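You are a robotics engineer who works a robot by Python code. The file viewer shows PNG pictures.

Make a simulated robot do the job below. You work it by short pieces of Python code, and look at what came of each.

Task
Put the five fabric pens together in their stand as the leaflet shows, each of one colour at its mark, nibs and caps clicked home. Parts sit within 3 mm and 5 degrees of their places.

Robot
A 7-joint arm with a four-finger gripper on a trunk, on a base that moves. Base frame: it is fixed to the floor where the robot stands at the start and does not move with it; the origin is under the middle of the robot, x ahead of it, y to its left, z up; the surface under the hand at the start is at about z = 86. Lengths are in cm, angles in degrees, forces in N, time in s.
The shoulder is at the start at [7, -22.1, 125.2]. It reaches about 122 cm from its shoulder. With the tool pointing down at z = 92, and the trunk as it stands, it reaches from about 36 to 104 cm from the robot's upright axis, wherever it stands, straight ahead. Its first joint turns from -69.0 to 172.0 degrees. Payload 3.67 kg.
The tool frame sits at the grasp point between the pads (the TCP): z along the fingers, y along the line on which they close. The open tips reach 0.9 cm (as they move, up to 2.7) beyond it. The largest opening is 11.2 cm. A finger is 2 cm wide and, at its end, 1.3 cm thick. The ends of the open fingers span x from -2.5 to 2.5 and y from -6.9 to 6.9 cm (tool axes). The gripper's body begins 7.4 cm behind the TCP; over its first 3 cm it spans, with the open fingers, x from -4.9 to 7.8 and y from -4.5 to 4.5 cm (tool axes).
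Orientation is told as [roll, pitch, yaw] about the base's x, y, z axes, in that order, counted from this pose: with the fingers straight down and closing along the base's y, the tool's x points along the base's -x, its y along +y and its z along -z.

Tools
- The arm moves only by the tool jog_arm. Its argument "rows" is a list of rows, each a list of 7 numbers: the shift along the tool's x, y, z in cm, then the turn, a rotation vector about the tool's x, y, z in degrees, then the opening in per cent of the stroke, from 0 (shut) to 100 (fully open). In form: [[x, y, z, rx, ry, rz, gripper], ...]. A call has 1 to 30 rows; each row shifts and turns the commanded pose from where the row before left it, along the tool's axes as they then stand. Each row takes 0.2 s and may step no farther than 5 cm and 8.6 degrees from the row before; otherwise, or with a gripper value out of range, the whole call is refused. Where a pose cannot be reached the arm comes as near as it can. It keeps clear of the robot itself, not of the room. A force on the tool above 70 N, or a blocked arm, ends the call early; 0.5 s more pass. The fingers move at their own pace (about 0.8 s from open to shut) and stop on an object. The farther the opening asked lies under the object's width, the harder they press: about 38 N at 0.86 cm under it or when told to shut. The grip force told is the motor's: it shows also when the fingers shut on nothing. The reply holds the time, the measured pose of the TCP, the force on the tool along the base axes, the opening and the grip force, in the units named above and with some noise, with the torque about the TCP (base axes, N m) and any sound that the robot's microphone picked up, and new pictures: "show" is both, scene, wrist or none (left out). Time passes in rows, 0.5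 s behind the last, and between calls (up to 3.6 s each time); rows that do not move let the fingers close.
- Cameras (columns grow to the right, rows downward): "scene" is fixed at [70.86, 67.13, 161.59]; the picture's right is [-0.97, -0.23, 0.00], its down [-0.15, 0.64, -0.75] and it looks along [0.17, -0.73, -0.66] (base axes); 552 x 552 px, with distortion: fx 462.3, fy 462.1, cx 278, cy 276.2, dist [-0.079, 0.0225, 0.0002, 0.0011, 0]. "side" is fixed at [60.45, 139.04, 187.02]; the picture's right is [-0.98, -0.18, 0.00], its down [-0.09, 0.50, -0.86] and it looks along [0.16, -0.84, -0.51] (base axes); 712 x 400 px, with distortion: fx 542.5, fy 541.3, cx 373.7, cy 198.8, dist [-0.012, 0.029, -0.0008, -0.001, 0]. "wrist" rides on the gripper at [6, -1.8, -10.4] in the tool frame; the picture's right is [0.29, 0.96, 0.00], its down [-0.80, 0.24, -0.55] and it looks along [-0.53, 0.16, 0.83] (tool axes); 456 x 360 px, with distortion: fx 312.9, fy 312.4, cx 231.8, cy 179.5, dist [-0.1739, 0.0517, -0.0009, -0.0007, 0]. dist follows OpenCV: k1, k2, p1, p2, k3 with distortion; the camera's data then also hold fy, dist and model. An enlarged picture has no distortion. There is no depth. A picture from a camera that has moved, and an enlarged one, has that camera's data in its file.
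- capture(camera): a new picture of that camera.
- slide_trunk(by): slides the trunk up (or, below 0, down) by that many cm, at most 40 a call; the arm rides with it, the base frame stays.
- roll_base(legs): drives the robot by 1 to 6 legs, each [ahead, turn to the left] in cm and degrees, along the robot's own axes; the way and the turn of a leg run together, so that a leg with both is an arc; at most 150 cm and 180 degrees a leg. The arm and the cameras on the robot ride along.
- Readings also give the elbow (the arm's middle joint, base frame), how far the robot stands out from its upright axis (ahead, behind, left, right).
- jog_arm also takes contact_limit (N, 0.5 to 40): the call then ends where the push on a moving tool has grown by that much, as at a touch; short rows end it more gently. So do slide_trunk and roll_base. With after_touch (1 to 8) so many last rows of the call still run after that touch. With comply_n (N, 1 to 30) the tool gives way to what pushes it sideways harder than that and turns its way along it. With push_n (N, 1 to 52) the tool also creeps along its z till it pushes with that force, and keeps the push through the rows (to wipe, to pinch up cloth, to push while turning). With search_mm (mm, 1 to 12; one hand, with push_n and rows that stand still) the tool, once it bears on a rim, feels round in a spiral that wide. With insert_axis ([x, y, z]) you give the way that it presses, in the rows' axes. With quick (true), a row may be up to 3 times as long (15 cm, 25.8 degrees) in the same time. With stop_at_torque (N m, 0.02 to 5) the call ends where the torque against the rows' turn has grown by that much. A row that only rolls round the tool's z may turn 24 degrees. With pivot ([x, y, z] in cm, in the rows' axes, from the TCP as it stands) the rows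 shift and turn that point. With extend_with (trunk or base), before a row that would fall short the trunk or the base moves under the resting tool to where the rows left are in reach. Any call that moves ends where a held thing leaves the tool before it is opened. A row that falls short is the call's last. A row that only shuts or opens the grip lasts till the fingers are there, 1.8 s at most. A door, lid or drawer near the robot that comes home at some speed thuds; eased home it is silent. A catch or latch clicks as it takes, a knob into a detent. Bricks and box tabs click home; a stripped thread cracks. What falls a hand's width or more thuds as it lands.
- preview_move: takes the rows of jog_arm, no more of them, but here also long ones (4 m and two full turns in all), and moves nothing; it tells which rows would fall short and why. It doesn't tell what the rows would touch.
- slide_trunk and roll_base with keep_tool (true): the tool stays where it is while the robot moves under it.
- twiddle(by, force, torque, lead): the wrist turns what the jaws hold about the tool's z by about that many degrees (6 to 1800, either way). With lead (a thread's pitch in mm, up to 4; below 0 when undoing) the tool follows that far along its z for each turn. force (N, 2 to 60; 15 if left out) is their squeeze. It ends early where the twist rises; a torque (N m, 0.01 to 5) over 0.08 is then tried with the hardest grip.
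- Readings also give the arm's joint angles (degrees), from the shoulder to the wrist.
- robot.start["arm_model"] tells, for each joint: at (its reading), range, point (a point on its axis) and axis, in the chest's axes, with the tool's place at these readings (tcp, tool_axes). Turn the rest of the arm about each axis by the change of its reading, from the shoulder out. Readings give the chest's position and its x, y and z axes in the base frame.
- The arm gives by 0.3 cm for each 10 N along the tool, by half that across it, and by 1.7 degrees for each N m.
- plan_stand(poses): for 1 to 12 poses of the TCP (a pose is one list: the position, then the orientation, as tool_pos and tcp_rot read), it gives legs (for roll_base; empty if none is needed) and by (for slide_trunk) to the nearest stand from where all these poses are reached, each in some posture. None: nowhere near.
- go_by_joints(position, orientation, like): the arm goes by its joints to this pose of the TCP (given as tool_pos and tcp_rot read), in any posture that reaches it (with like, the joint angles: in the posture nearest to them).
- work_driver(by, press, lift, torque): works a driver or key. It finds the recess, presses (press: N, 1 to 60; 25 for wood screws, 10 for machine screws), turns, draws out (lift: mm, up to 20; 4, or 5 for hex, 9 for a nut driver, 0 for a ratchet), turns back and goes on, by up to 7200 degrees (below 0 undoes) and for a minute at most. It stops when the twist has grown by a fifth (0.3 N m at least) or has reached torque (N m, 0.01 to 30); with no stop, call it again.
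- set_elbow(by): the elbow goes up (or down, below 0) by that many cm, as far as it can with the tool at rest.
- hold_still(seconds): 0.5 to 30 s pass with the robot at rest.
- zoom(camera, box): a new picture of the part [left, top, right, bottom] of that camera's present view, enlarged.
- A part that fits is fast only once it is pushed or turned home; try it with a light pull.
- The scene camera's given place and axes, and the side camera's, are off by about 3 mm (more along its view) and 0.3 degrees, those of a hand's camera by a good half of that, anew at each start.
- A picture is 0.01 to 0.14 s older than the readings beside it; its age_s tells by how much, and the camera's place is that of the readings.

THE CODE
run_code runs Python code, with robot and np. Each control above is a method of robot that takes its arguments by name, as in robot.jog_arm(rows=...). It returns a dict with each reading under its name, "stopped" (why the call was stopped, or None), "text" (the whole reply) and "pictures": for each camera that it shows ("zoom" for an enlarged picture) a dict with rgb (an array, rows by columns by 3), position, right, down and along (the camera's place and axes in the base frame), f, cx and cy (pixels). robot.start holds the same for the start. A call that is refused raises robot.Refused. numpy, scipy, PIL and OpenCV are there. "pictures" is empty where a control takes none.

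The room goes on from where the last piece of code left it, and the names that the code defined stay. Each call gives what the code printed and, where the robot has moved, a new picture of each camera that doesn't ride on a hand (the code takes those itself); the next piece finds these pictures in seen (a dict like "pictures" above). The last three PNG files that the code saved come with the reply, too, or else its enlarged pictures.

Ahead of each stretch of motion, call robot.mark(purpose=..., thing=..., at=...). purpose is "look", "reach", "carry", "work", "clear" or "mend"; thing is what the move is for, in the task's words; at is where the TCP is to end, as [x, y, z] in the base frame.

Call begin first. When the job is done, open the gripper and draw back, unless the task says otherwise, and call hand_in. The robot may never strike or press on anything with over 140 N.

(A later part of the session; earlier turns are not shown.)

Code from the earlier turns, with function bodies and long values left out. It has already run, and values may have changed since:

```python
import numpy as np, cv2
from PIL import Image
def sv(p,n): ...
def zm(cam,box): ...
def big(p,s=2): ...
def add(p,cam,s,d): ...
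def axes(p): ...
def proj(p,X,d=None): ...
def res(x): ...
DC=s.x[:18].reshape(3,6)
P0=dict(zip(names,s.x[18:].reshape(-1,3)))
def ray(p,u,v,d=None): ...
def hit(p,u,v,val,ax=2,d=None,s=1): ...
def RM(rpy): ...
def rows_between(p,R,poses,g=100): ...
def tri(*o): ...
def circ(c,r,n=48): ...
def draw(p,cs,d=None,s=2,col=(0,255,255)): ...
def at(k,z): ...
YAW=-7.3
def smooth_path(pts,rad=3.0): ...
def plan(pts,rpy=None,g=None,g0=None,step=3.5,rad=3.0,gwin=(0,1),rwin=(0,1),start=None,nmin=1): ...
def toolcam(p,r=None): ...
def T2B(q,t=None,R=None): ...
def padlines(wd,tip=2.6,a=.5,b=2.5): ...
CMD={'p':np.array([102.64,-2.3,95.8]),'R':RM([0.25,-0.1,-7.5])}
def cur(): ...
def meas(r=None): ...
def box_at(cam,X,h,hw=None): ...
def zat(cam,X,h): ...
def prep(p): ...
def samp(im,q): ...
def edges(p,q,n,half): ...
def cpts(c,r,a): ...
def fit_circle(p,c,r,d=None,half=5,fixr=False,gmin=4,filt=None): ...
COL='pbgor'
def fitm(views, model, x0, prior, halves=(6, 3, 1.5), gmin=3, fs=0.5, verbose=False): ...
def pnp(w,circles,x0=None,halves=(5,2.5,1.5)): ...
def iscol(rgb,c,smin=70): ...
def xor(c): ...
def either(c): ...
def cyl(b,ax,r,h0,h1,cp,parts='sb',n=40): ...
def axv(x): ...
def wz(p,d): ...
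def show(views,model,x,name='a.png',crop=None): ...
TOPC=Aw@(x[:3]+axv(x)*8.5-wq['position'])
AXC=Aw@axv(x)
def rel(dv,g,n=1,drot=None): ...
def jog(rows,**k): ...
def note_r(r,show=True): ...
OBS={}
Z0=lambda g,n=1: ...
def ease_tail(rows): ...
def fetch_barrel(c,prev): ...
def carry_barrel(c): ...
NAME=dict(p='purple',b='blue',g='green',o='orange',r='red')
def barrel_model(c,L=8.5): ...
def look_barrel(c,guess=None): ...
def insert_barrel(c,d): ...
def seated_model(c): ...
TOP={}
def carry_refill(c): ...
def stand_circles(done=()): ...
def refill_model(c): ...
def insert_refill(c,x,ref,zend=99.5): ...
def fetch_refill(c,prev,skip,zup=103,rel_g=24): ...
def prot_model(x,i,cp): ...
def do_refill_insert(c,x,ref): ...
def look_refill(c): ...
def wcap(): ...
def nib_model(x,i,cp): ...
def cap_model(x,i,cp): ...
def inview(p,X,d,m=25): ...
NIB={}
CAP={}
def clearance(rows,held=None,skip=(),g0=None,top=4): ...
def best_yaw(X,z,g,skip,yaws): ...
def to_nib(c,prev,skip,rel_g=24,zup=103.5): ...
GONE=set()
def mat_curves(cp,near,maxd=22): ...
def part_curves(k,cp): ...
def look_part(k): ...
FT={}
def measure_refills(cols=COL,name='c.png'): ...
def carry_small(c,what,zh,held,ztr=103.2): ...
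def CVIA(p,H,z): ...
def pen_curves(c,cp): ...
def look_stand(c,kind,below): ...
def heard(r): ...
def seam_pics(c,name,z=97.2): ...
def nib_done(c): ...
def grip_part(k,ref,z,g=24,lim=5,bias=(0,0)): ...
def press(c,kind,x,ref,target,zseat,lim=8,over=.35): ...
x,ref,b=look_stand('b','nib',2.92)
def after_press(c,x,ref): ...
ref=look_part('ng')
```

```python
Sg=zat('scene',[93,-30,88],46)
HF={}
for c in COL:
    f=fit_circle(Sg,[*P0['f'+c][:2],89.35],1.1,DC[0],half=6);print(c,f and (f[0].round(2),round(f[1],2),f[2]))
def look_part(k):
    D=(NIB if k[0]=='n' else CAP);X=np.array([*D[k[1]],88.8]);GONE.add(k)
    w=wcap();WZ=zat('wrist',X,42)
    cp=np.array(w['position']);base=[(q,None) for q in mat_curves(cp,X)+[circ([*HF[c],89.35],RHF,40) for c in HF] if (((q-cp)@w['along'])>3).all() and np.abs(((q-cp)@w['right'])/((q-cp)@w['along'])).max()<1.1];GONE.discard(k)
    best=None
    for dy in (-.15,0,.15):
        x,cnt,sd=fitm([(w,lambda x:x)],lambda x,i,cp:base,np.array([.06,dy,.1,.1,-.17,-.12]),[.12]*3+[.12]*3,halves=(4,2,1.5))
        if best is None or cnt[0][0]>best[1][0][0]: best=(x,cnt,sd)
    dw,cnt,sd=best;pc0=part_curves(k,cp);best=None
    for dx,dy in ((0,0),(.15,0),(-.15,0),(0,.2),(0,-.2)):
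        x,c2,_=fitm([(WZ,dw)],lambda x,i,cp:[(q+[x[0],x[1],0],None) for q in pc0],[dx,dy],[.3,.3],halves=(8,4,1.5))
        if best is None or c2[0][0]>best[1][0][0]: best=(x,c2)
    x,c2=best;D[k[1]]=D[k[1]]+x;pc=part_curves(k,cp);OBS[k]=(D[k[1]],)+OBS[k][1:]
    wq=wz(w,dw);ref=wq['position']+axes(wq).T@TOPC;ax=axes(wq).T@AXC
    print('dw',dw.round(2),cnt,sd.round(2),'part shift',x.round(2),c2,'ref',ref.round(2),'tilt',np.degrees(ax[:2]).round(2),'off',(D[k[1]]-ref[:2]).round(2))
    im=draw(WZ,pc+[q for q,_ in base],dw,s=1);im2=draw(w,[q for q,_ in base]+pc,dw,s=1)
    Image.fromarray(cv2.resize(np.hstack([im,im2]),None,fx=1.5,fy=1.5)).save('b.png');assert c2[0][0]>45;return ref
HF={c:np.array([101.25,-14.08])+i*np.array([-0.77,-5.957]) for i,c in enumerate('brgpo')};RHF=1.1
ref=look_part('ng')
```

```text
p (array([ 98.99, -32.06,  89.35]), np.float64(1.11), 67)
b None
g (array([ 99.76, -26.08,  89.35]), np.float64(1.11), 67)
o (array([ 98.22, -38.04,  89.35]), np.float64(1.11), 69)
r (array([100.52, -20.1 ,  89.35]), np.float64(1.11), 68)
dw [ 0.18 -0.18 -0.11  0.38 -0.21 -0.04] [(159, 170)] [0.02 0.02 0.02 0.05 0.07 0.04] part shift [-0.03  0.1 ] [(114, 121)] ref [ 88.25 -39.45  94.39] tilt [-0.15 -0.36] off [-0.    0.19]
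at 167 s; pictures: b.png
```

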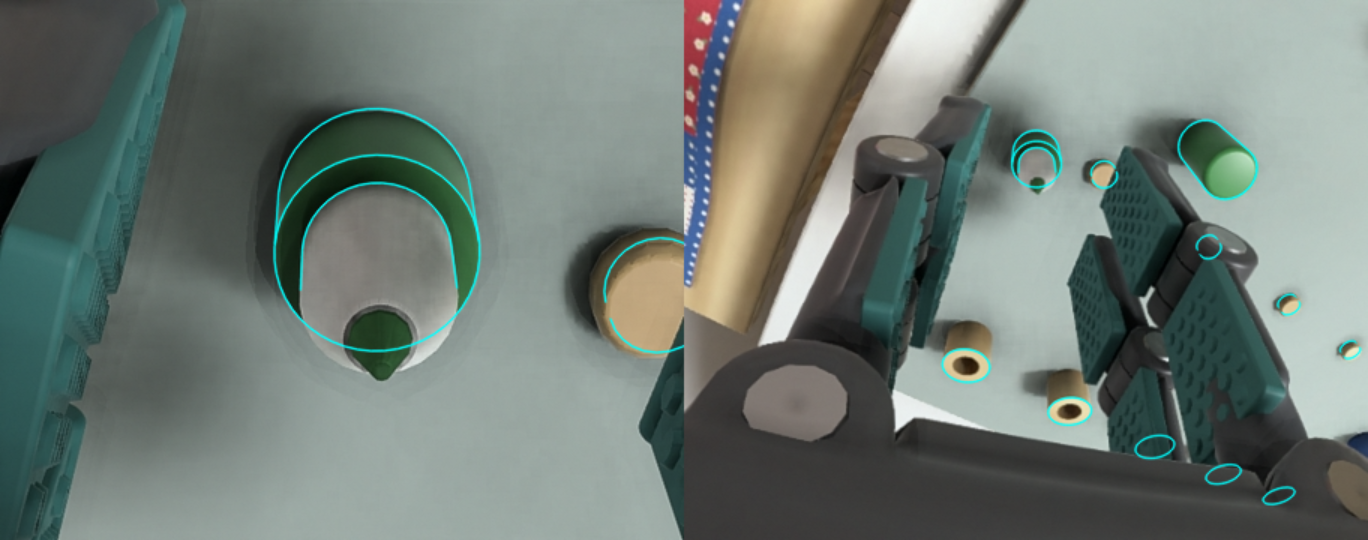

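```python
r=grip_part('ng',ref,90.27,g=18,lim=4,bias=(0.0,-0.06));assert 1.15<r['grip_width']<1.45
measure_refills('pgo','c.png')
SKIP=('p1',)
carry_small('g','nib',101.45,(0,.9,2.95))
x,ref,b=look_stand('g','nib',2.92)
```

```text
clear [('p1', 0.21), ('cg', 1.98), ('p2', 4.84), ('Hfo', 6.34)]
t 169.8 pos [88.26, -39.21, 90.34] rot [0.4, -0.2, 9.9] F [-0.2, 0.0, 0.1] M [0.02, 0.05, 0.0] w 1.98 gf 0.0 stop  []
   cmd [ 88.25 -39.33  90.27] meas-cmd [0.08 0.08 0.15]
t 171.1 pos [88.21, -39.16, 90.29] rot [0.0, -0.1, 10.0] F [0.1, -0.2, 0.1] M [-0.03, 0.0, -0.01] w 1.43 gf 37.5 stop  [('mean force', [-0.04, 0.03, -0.06])]
   cmd [ 88.25 -39.33  90.27] meas-cmd [0.03 0.13 0.1 ]
p [ 77.24 -16.26  96.88  77.29 -16.26  97.89] [0.05 0.  ] [(114, 117), (112, 112)]
g [78.59 -5.14 96.88 78.6  -5.11 97.9 ] [0.01 0.03] [(115, 115), (120, 120)]
o [79.39  0.58 96.88 79.39  0.59 97.85] [0.   0.01] [(95, 96), (103, 105)]
   clear [('nb', 1.66), ('fb', 2.46), ('cg', 2.5), ('bb', 2.7)]
t 175.6 pos [78.68, -4.94, 101.53] rot [0.0, 0.2, -7.3] F [0.2, -0.3, 0.2] M [-0.02, 0.01, 0.03] w 1.43 gf 38.2 stop  [('mean force', [-0.18, 0.32, -0.24])]
   cmd [ 78.6   -5.11 101.45] meas-cmd [0.15 0.13 0.16]
dw [ 0.11 -0.14  0.08  0.12 -0.32 -0.13] [(564, 587)] [0.01 0.01 0.01 0.03 0.03 0.01] ref [ 78.58  -4.98 101.72] tilt [-0.11  0.17] axis at part foot [78.58 -4.99 98.8 ]
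held [78.63 -4.95 98.76 -0.07 -0.84] [(63, 68), (20, 20), (22, 25)] [0.   0.   0.   0.09 0.08] to target [-0.028 -0.162 -0.862] axis only [ 0.019 -0.121 -0.895]
at 176 s; pictures: scene, side, c.png, a.png
```

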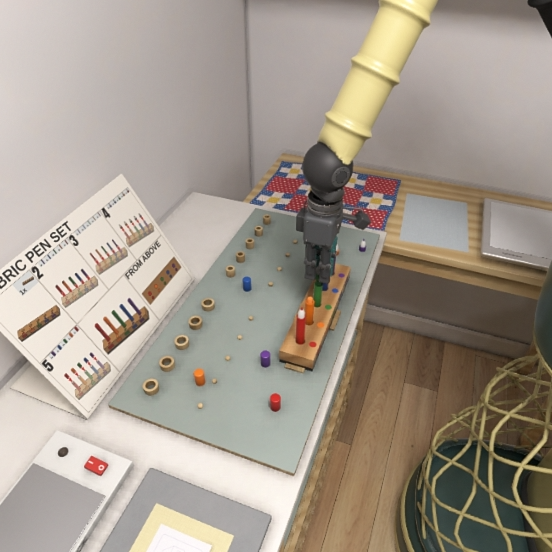

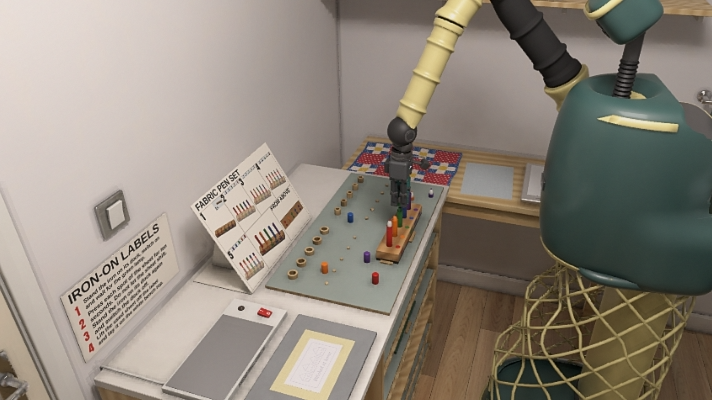

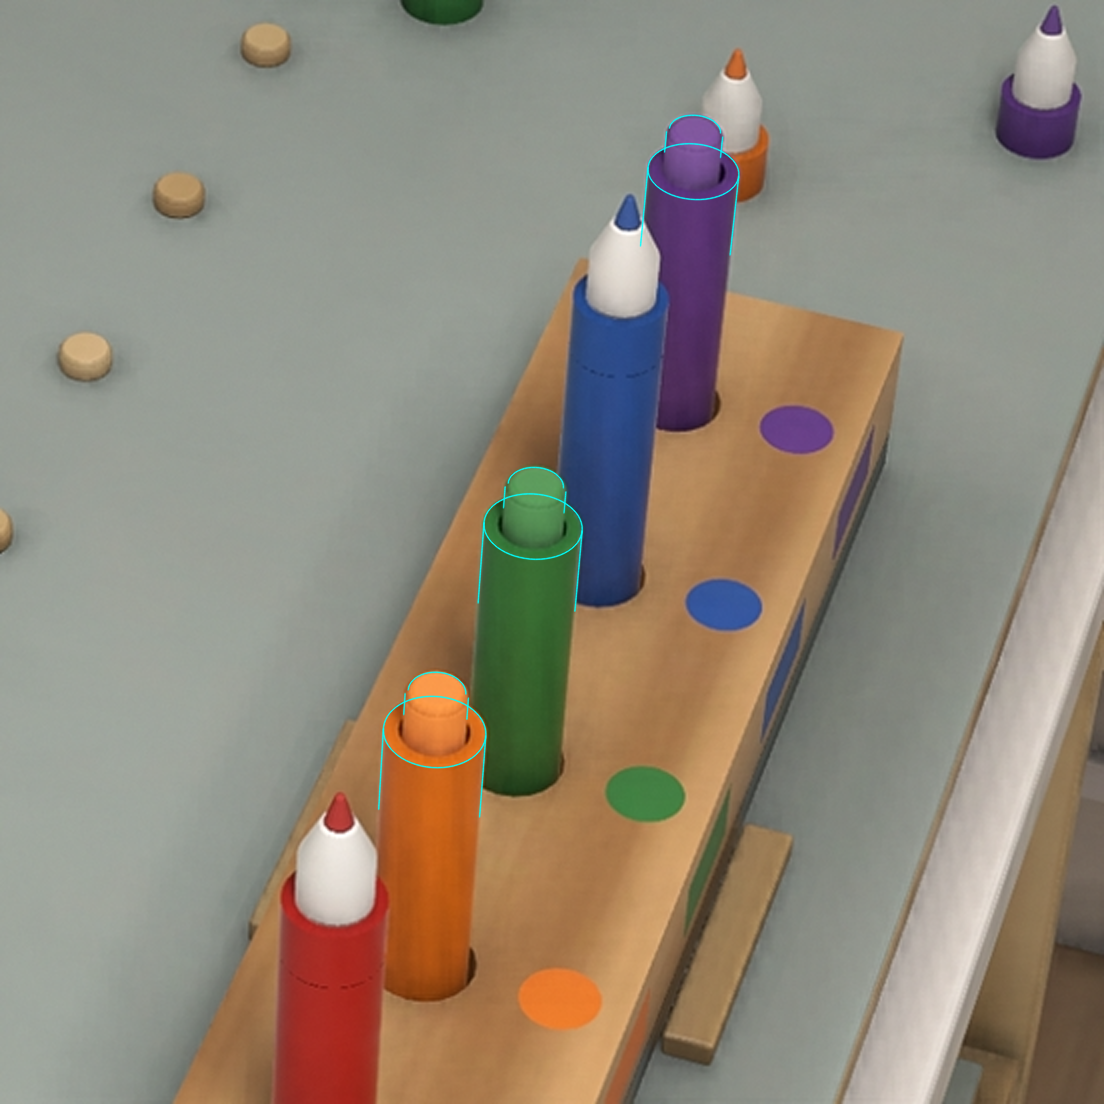

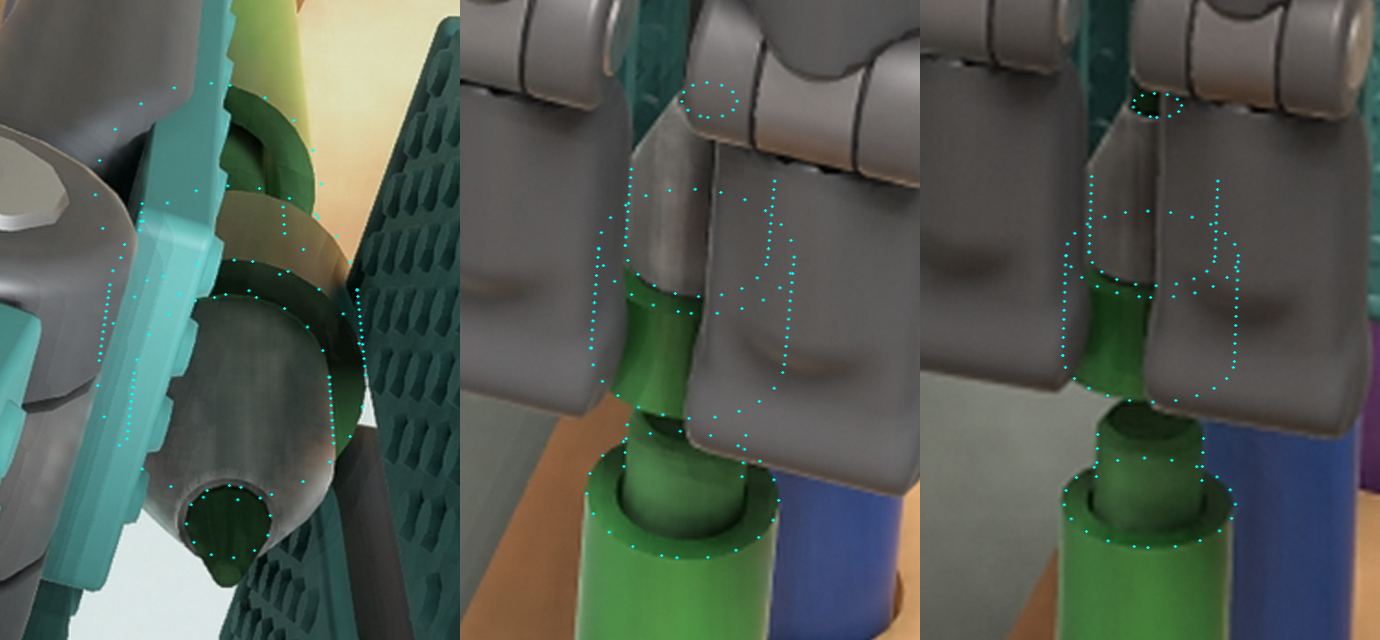

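```python
r=press('g','nib',x,ref,(FT['g']*2+TOP['g'])/3,96.885)
x,ref,b=look_stand('g','nib',2.95);assert r.get('heard')=='snap' and x[2]<97.0
after_press('g',x,ref);nib_done('g');CMD['R']=RM([0,0.1,-7.3]);SKIP=()
def to_part(k,prev,skip,yaw,rel_g=26,zup=105,via=(),zh=94.6,rwin=(.12,.85)):
    B=(NIB if k[0]=='n' else CAP)[k[1]];p,_=cur()
    rows=ease_tail(plan([[p[0],p[1],zup]]+list(via)+[[B[0],B[1],zup-(0 if len(via)==0 else 2)],[B[0],B[1],zh]],rpy=[0,0,yaw],g=34,g0=rel_g,rad=[2.0]+[4]*len(via)+[4.0],rwin=rwin,gwin=(.25,.7)))+Z0(34,2)
    assert clearance(rows,skip=skip,g0=rel_g)>0.4
    o=robot.preview_move(rows=rows)['text'];assert 'every row' in o,o
    robot.mark(purpose='clear',thing=prev,at=[float(p[0]),float(p[1]),zup])
    jog(Z0(rel_g))
    robot.mark(purpose='reach',thing=NAME[k[1]]+(' nib' if k[0]=='n' else ' cap'),at=[float(B[0]),float(B[1]),90.2 if k[0]=='n' else 90.9])
    r=jog(rows);assert not r['stopped']
to_part('no','green nib',('fg','bg','ng'),YAW)
ref=look_part('no')
```

```text
t 178.6 pos [78.58, -5.14, 99.68] rot [0.0, 0.1, -7.3] F [-0.2, 0.3, 2.1] M [0.01, 0.0, 0.03] w 1.43 gf 37.9 stop stopped in row 11: the force on the tool changed by as much  [('heard', 'snap')]
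   cmd [78.55 -5.15 99.76] meas-cmd [ 0.1  -0.03  0.  ]
dw [ 0.03 -0.01  0.1   0.04 -0.36 -0.21] [(553, 587)] [0.01 0.01 0.01 0.02 0.03 0.01] ref [78.55 -5.18 99.81] tilt [-0.2   0.24] axis at part foot [78.56 -5.19 96.86]
held [78.63 -5.17 96.86 -0.5   0.36] [(66, 73), (26, 29), (30, 35)] [0.   0.   0.   0.12 0.11] to target [-0.025  0.059  1.043] axis only [0.037 0.079 1.037]
   clear [('no', 1.07), ('nb', 1.19), ('bb', 1.92), ('bo', 2.07)]
t 179.1 pos [78.6, -5.16, 99.65] rot [0.0, 0.1, -7.3] F [-0.3, 0.5, 0.7] M [0.01, -0.01, -0.03] w 2.92 gf 0.1 stop  [('mean force', [-0.18, 0.15, 0.36])]
   cmd [78.55 -5.16 99.81] meas-cmd [ 0.12 -0.04 -0.08]
t 182.8 pos [77.45, -28.46, 94.42] rot [0.4, -0.1, -7.2] F [0.0, 0.1, -1.0] M [0.01, 0.0, -0.01] w 3.84 gf 0.1 stop  [('mean force', [-0.01, -0.26, -0.16])]
   cmd [ 77.52 -28.44  94.6 ] meas-cmd [ 0.   -0.06 -0.1 ]
dw [ 0.07 -0.2   0.09  0.02 -0.17 -0.11] [(50, 57)] [0.04 0.04 0.04 0.09 0.1  0.08] part shift [-0.08 -0.06] [(91, 97)] ref [ 77.45 -28.58  94.5 ] tilt [-0.18 -0.11] off [-0.01  0.07]
at 183 s; pictures: scene, side, a.png, b.png
```

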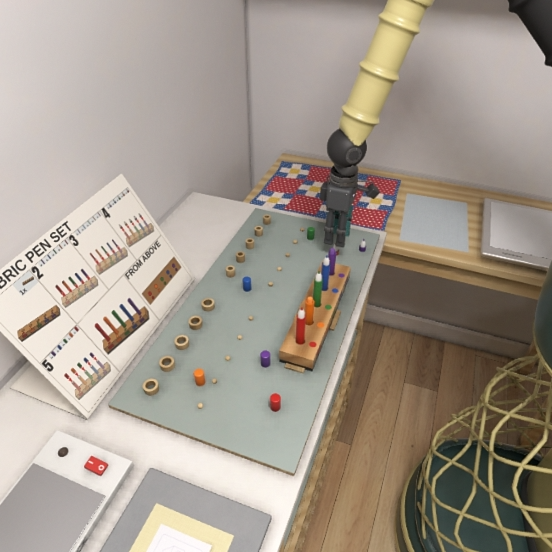

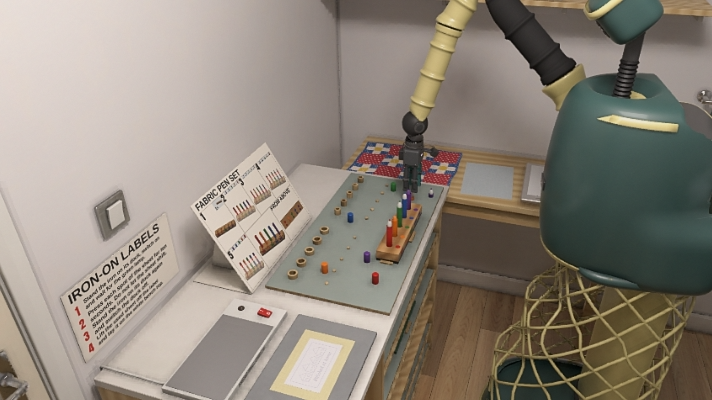

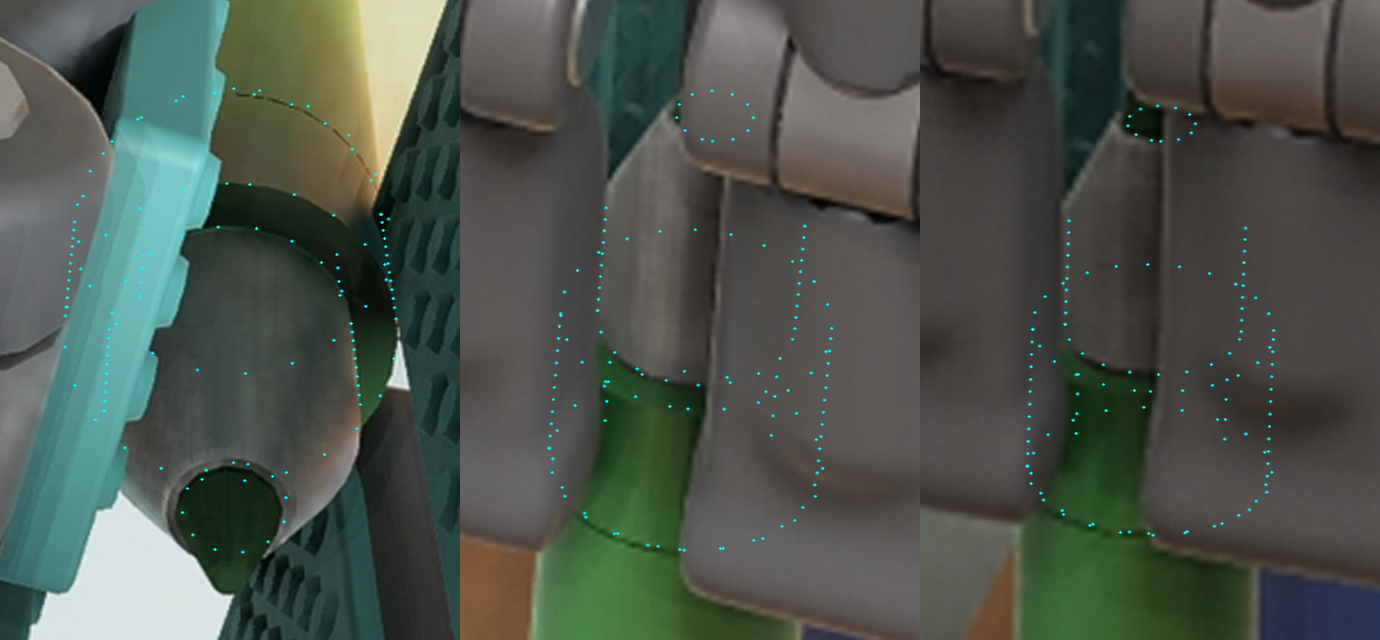

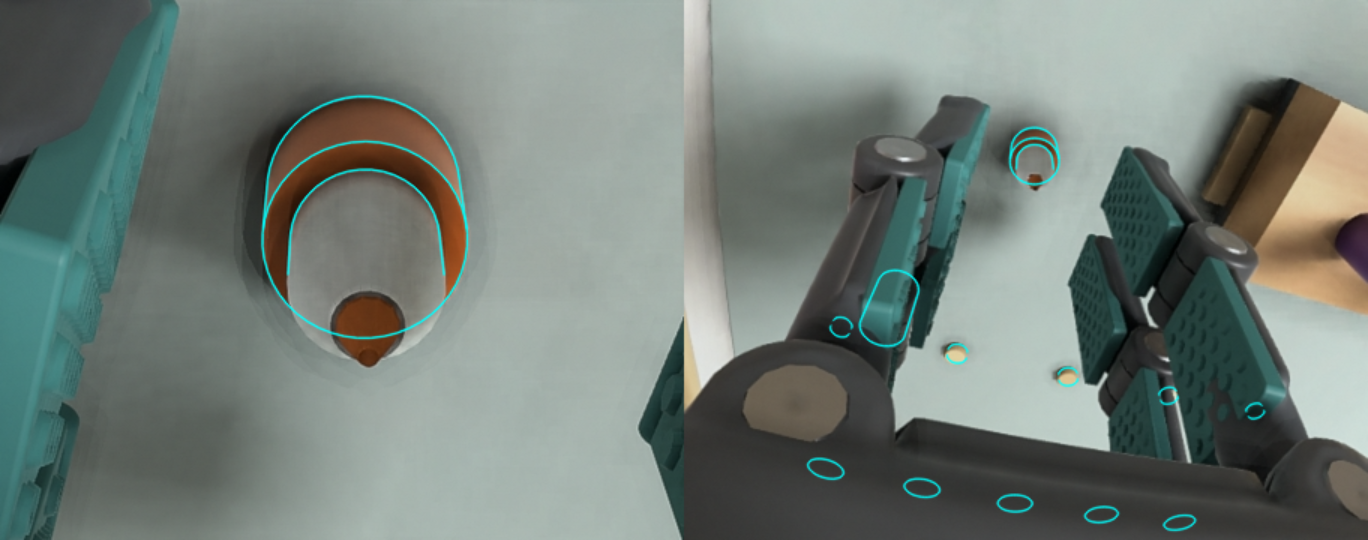

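```python
r=grip_part('no',ref,90.22,g=24,lim=5);assert 1.15<r['grip_width']<1.5
measure_refills('o','c.png')
def carry_small(c,what,zh,held,ztr=105,via=(),rwin=(.15,.8),zl=None):
    p,_=cur();H=FT[c]
    rows=ease_tail(plan([[p[0],p[1],ztr-1 if zl is None else zl]]+list(via)+[[H[0],H[1],ztr],[H[0],H[1],zh]],g=0,rad=[5]+[6]*len(via)+[2.0],rwin=rwin))+Z0(0,2)
    assert clearance(rows,held=held,skip=(what[0]+c,'f'+c,'b'+c,'n'+c)+SKIP)>0.5
    o=robot.preview_move(rows=rows)['text'];assert 'every row' in o,o
    robot.mark(purpose='carry',thing=NAME[c]+' '+what,at=[float(H[0]),float(H[1]),zh-1.6])
    r=jog(rows);assert not r['stopped'] and r['grip_width']>1.1
carry_small('o','nib',101.45,(0,.9,2.95),ztr=105.3,zl=105.3)
x,ref,b=look_stand('o','nib',2.92)
```

```text
clear [('np', 2.7), ('stand', 4.39), ('cg', 4.55), ('bp', 6.63)]
t 185.2 pos [77.61, -28.37, 89.98] rot [0.4, -0.1, -7.2] F [1.1, 0.5, 0.4] M [-0.03, 0.03, 0.01] w 2.64 gf 0.2 stop  []
   cmd [ 77.44 -28.5   90.22] meas-cmd [ 0.24  0.09 -0.16]
t 185.8 pos [77.44, -28.36, 90.23] rot [0.0, -0.3, -7.3] F [-0.2, 0.9, 0.5] M [0.06, 0.0, -0.01] w 1.39 gf 38.3 stop  [('mean force', [-0.1, 0.13, -0.3])]
   cmd [ 77.44 -28.5   90.22] meas-cmd [0.07 0.1  0.09]
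o [79.38  0.58 96.88 79.39  0.58 97.85] [0.01 0.01] [(93, 98), (111, 114)]
   clear [('ng', 1.73), ('nb', 1.75), ('nr', 2.35), ('br', 2.64)]
t 190.4 pos [79.53, 0.96, 101.53] rot [0.0, -0.2, -7.2] F [0.3, 0.2, -0.5] M [0.01, 0.01, 0.03] w 1.39 gf 38.2 stop  [('mean force', [0.27, 0.3, -0.2])]
   cmd [ 79.39   0.58 101.45] meas-cmd [0.21 0.34 0.16]
dw [-0.03  0.    0.08  0.11 -0.26 -0.14] [(457, 480)] [0.01 0.01 0.01 0.03 0.03 0.01] ref [ 79.54   0.79 101.55] tilt [-0.3   0.13] axis at part foot [79.56  0.78 98.63]
held [79.55  0.79 98.61  0.35  0.03] [(40, 49), (22, 23), (21, 24)] [0.   0.   0.   0.07 0.07] to target [-0.156 -0.207 -0.76 ] axis only [-0.165 -0.201 -0.785]
at 190 s; pictures: scene, side, c.png, a.png
```

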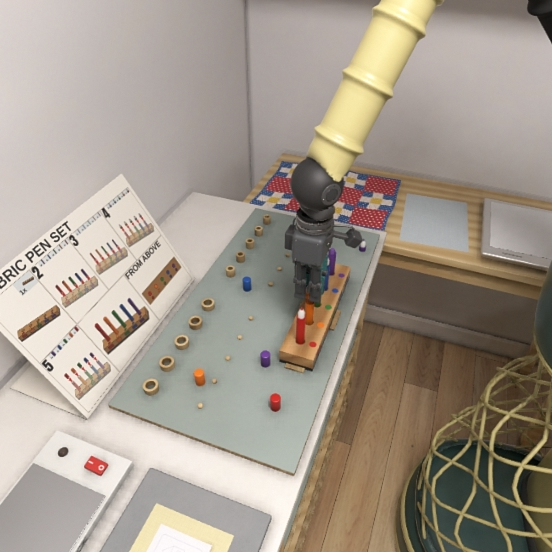

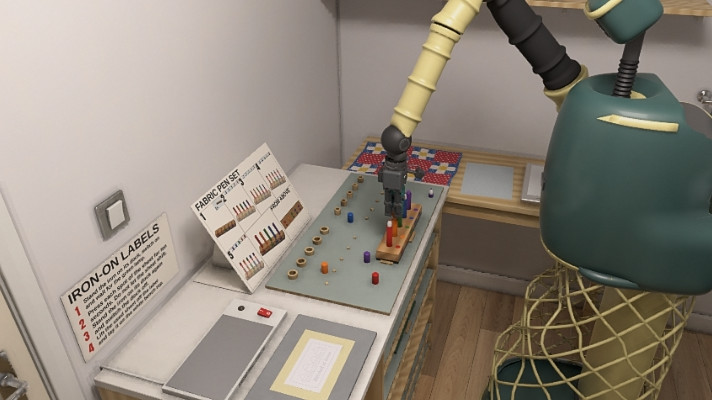

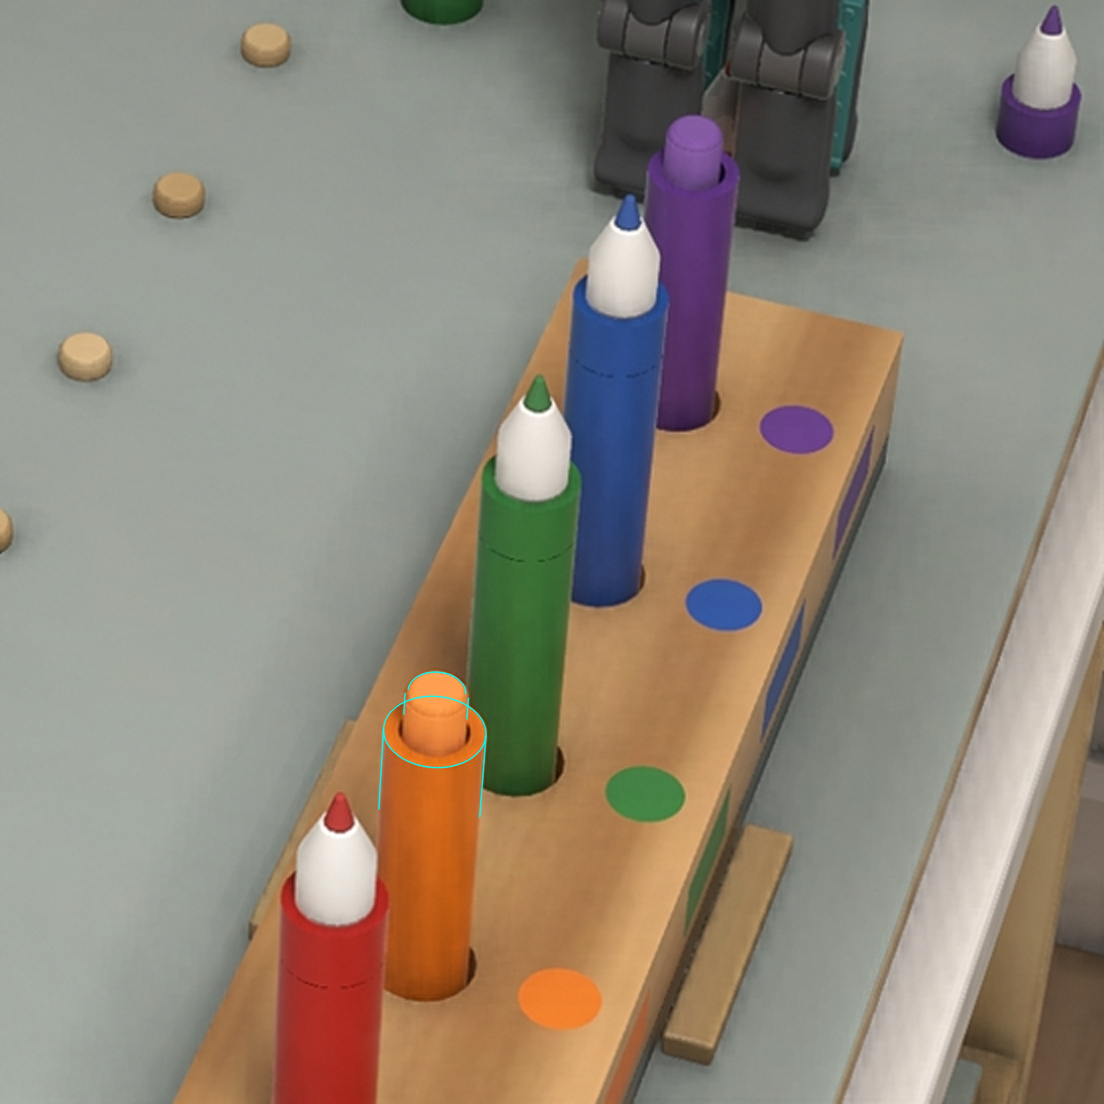

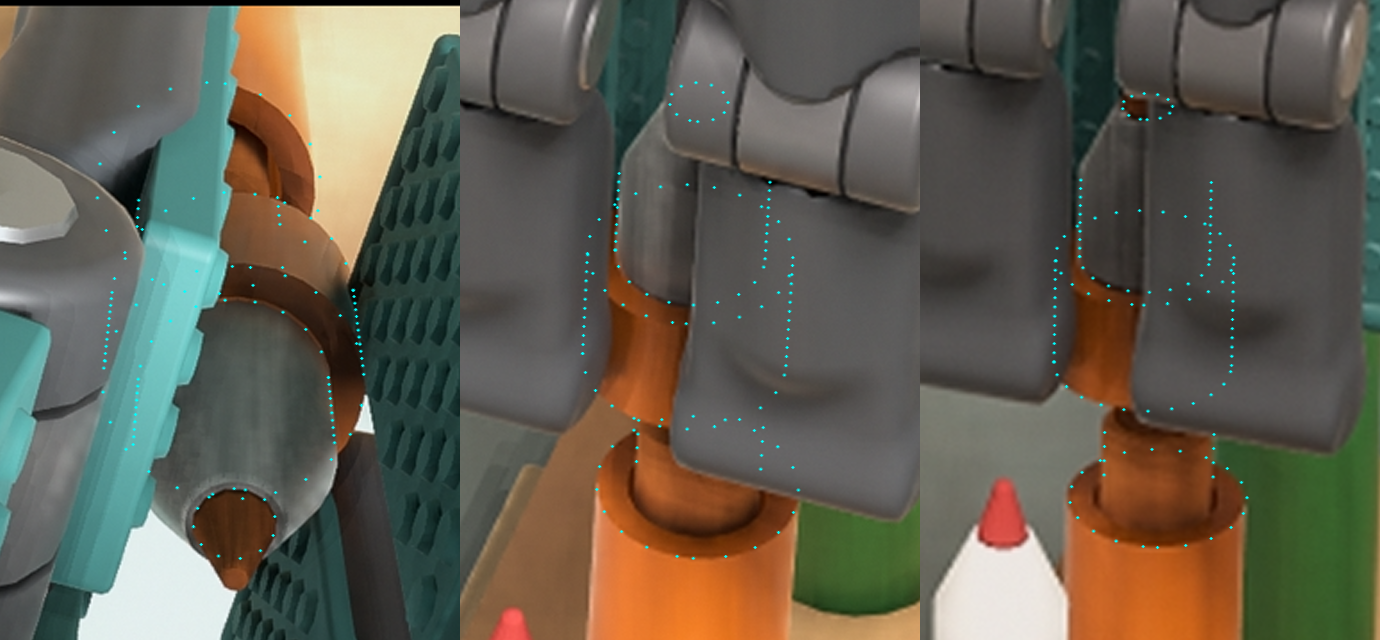

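```python
r=press('o','nib',x,ref,FT['o']+[0.01,-0.02,0],96.885)
x,ref,b=look_stand('o','nib',2.92);assert r.get('heard')=='snap' and x[2]<97.0
after_press('o',x,ref);nib_done('o');CMD['R']=RM([0,-0.2,-7.2])
to_part('np','orange nib',('fo','bo','no'),YAW,zup=105.3)
ref=look_part('np')
```

```text
t 192.8 pos [79.3, 0.58, 99.6] rot [0.0, -0.3, -7.3] F [0.9, -0.9, 7.4] M [0.0, -0.06, 0.01] w 1.39 gf 37.6 stop  [('heard', 'snap')]
   cmd [79.39  0.56 99.48] meas-cmd [-0.02 -0.02  0.2 ]
dw [-0.   -0.17  0.1   0.47 -0.57 -0.09] [(383, 416)] [0.01 0.01 0.01 0.03 0.03 0.02] ref [79.29  0.44 99.79] tilt [-0.85 -0.28] axis at part foot [79.34  0.46 96.87]
held [79.33  0.46 96.8  -0.03  0.33] [(58, 62), (13, 13), (33, 36)] [0.  0.  0.  0.1 0.1] to target [0.064 0.127 1.045] axis only [0.053 0.126 0.983]
   clear [('np', 1.07), ('nr', 1.27), ('ng', 1.4), ('br', 1.97)]
t 193.8 pos [79.32, 0.53, 99.59] rot [0.1, -0.2, -7.3] F [-0.6, 0.2, 0.2] M [0.0, 0.02, -0.03] w 2.88 gf 0.0 stop  [('mean force', [-0.07, 0.5, 0.38])]
   cmd [79.34  0.5  99.79] meas-cmd [ 0.05 -0.01 -0.12]
t 198.3 pos [70.64, -31.67, 94.09] rot [0.0, 0.2, -7.5] F [-0.3, 0.8, 0.8] M [-0.04, 0.02, 0.01] w 3.8 gf 0.1 stop  [('mean force', [0.08, 0.44, 0.23])]
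   cmd [ 70.84 -31.71  94.6 ] meas-cmd [-0.13 -0.   -0.43]
dw [-0.03 -0.16  0.07  0.08 -0.15 -0.12] [(35, 39)] [0.08 0.05 0.08 0.11 0.11 0.11] part shift [-0.07 -0.03] [(85, 97)] ref [ 70.66 -31.84  94.24] tilt [0.15 0.2 ] off [0.11 0.1 ]
at 198 s; pictures: scene, side, a.png, b.png
```

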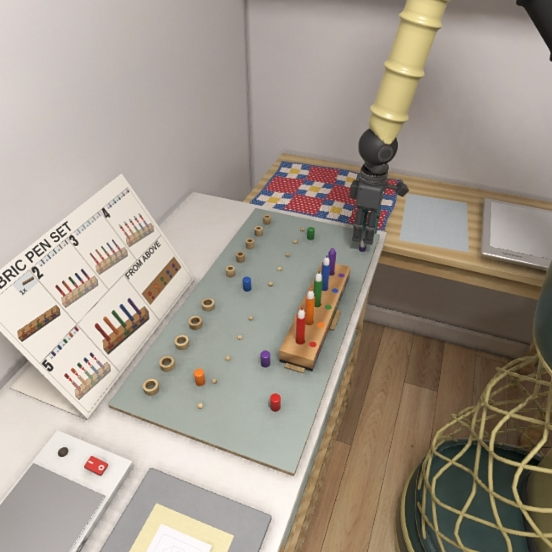

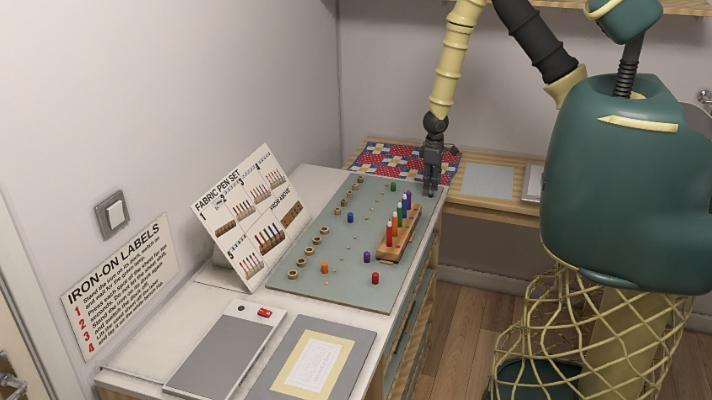

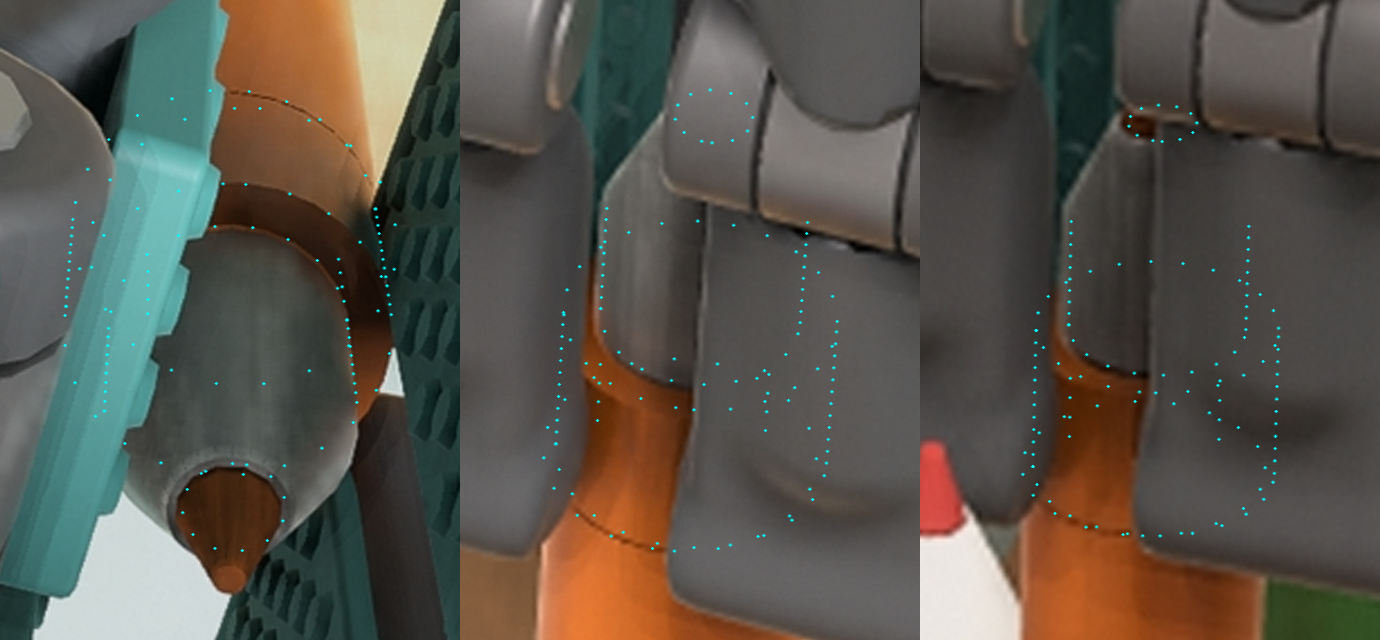

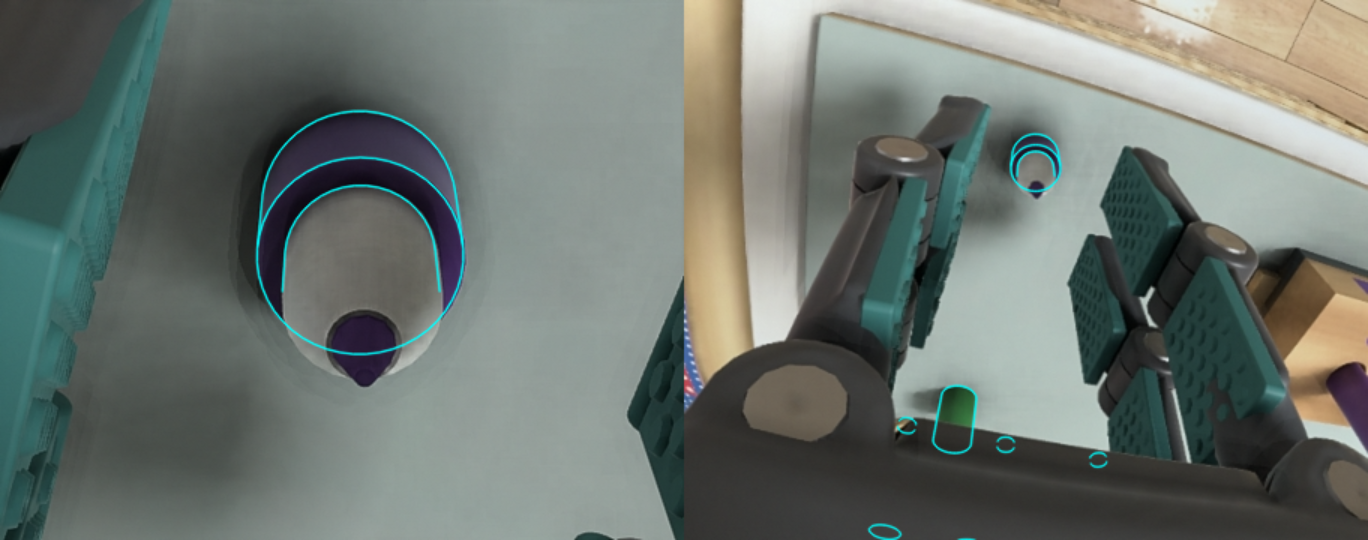

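```python
r=grip_part('np',ref,90.25,g=24,lim=5);assert 1.15<r['grip_width']<1.5
measure_refills('p','c.png')
CMD['p']+=np.array([.07,.05,0])
carry_small('p','nib',101.45,(0,.9,2.95),ztr=103.3,zl=103)
x,ref,b=look_stand('p','nib',2.92)
```

```text
clear [('stand', 7.71), ('cg', 8.83), ('bp', 10.75), ('fp', 11.11)]
t 200.5 pos [70.78, -31.51, 90.11] rot [0.0, 0.2, -7.5] F [0.2, 0.1, 0.0] M [-0.01, 0.01, 0.02] w 2.67 gf 0.1 stop  []
   cmd [ 70.77 -31.74  90.25] meas-cmd [ 0.08  0.19 -0.06]
t 201.1 pos [70.77, -31.55, 90.1] rot [0.1, 0.2, -7.5] F [0.3, 0.3, 0.6] M [0.0, -0.04, -0.02] w 1.4 gf 37.8 stop  [('mean force', [0.2, 0.36, 0.4])]
   cmd [ 70.77 -31.74  90.25] meas-cmd [ 0.07  0.15 -0.07]
p [ 77.24 -16.26  96.88  77.28 -16.25  97.89] [0.05 0.01] [(118, 121), (113, 113)]
   clear [('nb', 2.35), ('bb', 2.74), ('fb', 3.1), ('ng', 6.66)]
t 204.3 pos [77.45, -16.0, 101.5] rot [0.1, 0.2, -7.5] F [-1.0, -0.6, 0.7] M [0.0, 0.01, 0.02] w 1.4 gf 38.0 stop  [('mean force', [0.06, -0.17, -0.14])]
   cmd [ 77.28 -16.25 101.45] meas-cmd [0.24 0.21 0.13]
dw [ 0.11 -0.13  0.04 -0.07 -0.22 -0.13] [(427, 457)] [0.01 0.01 0.01 0.03 0.04 0.02] ref [ 77.38 -16.21 101.5 ] tilt [0.17 0.1 ] axis at part foot [ 77.37 -16.21  98.58]
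held [ 77.41 -16.21  98.64  -0.86   0.2 ] [(85, 88), (28, 29), (20, 25)] [0.   0.   0.   0.07 0.08] to target [-0.126 -0.034 -0.75 ] axis only [-0.086 -0.034 -0.686]
at 204 s; pictures: scene, side, c.png, a.png
```

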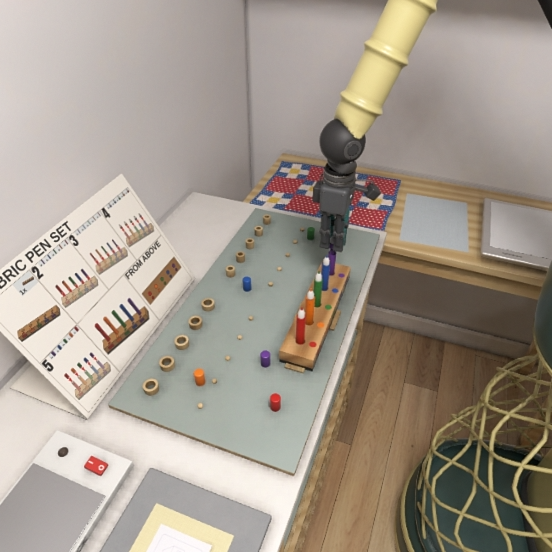

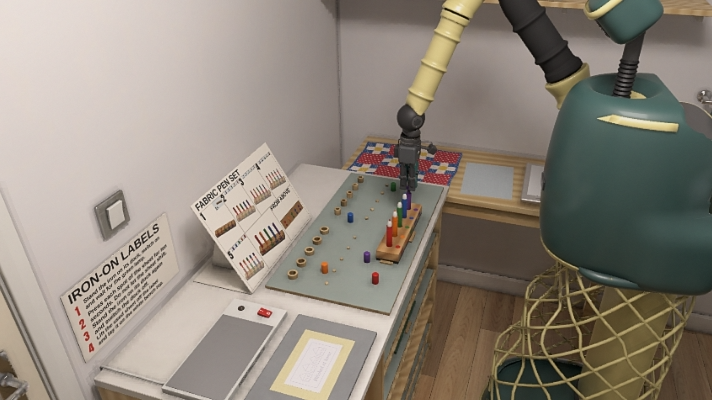

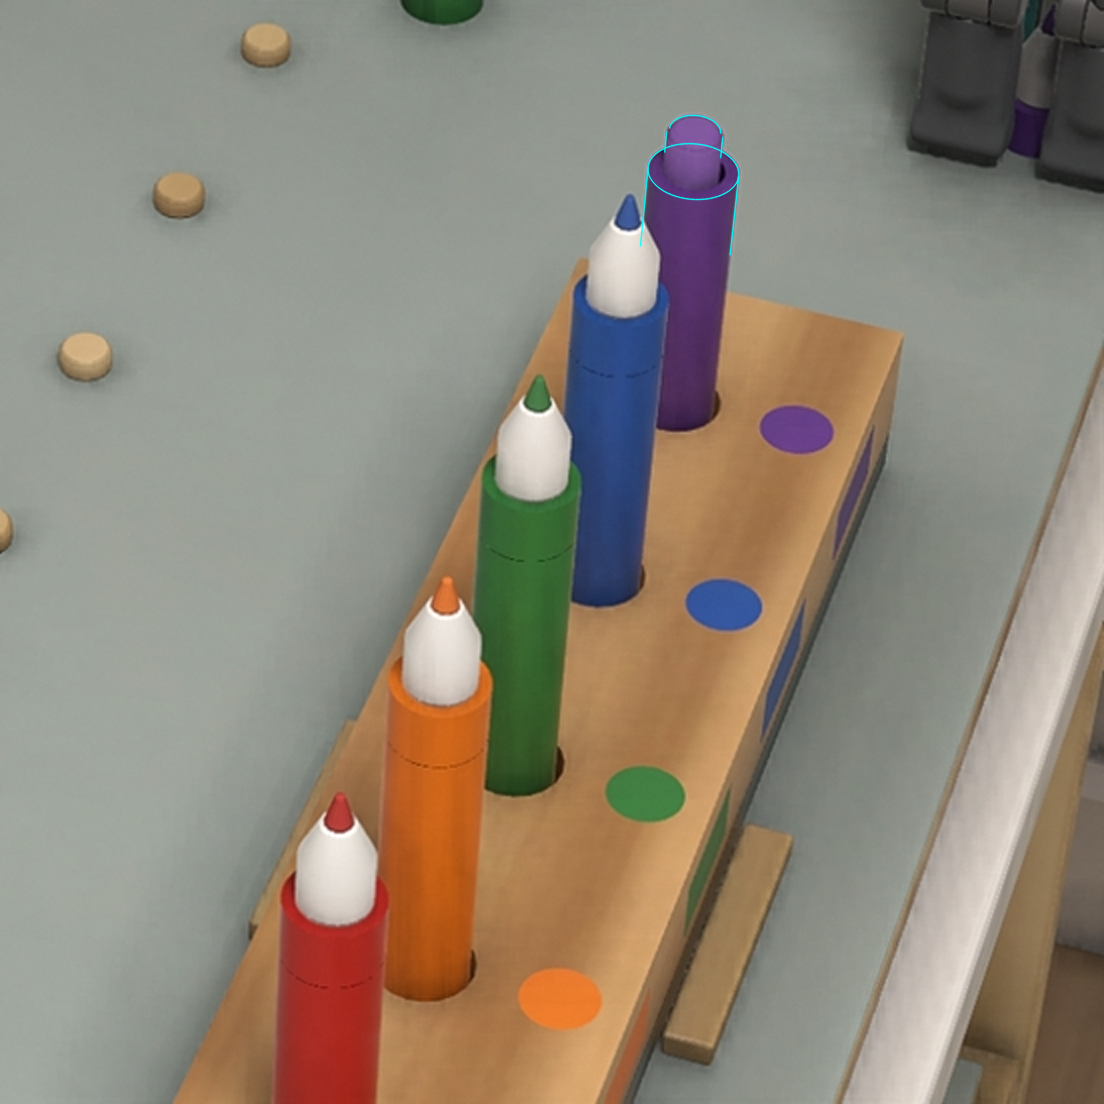

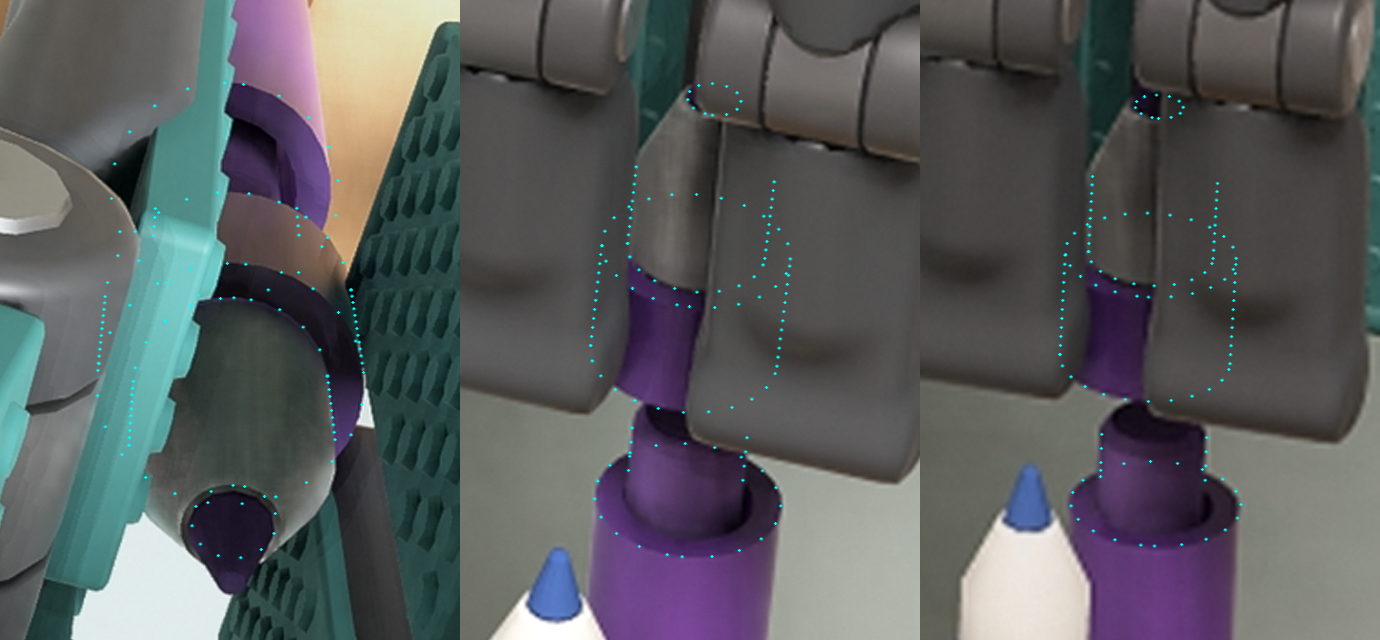

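```python
r=press('p','nib',x,ref,(FT['p']*2+TOP['p'])/3+[0,-0.04,0],96.885)
x,ref,b=look_stand('p','nib',2.87);assert r.get('heard')=='snap' and x[2]<97.0
def after_press(c,x,ref,r):
    TOP[c]=np.array([x[0],x[1],96.885]);CMD['p']=np.array([(CMD['p'][0]+ref[0])/2,(CMD['p'][1]+ref[1])/2,ref[2] if r['stopped'] else CMD['p'][2]])
after_press('p',x,ref,r);nib_done('p');CMD['R']=RM([0.05,0.1,-7.45])
for c in COL: print('cap',c,best_yaw(CAP[c],90.9,25,('c'+c,),[-97,-80,-60,-45,-30,-20,-7.3,10,25,45,60,83,100]))
Image.fromarray(big(zm('scene',[180,190,390,420]))).save('b.png')
```

```text
t 207.2 pos [77.26, -16.2, 99.59] rot [0.1, 0.3, -7.5] F [-1.4, -0.7, 1.0] M [0.03, 0.06, 0.05] w 1.4 gf 37.5 stop stopped in row 11: the force on the tool changed by as much  [('heard', 'snap')]
   cmd [ 77.24 -16.29  99.67] meas-cmd [0.09 0.05 0.  ]
dw [ 0.1  -0.04  0.13  0.1  -0.2  -0.07] [(383, 399)] [0.01 0.01 0.01 0.04 0.04 0.02] ref [ 77.24 -16.28  99.69] tilt [0.18 0.12] axis at part foot [ 77.23 -16.29  96.82]
held [ 77.25 -16.3   96.86  -0.3    0.42] [(79, 85), (29, 30), (26, 29)] [0.   0.   0.   0.09 0.09] to target [0.036 0.049 1.038] axis only [0.051 0.042 1.073]
cap p [(-97, 0.0), (-80, 0.05), (-60, 0.14), (-45, 0.0), (-30, 0.0), (-20, 0.0), (-7.3, 0.0), (10, -0.7), (25, -0.7), (45, -0.22), (60, 0.0), (83, 0.0), (100, 0.05)]
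cap b [(-97, 1.64), (-80, 1.89), (-60, 2.5), (-45, 2.24), (-30, 1.68), (-20, 1.53), (-7.3, 1.77), (10, 1.87), (25, 2.12), (45, 2.44), (60, 1.83), (83, 1.64), (100, 1.89)]
cap g [(-97, 0.4), (-80, 0.4), (-60, 0.9), (-45, 1.18), (-30, 0.89), (-20, 0.65), (-7.3, 0.4), (10, 0.4), (25, 0.59), (45, 0.92), (60, 0.69), (83, 0.4), (100, 0.4)]
cap o [(-97, 0.4), (-80, 0.4), (-60, 0.4), (-45, 0.4), (-30, 0.4), (-20, 0.4), (-7.3, 0.4), (10, 0.4), (25, 0.4), (45, 0.4), (60, 0.4), (83, 0.4), (100, 0.4)]
cap r [(-97, 5.47), (-80, 6.41), (-60, 5.95), (-45, 5.75), (-30, 5.3), (-20, 4.99), (-7.3, 4.92), (10, 5.41), (25, 5.74), (45, 4.04), (60, 3.21), (83, 4.05), (100, 4.78)]
at 207 s; pictures: scene, side, a.png, b.png
```

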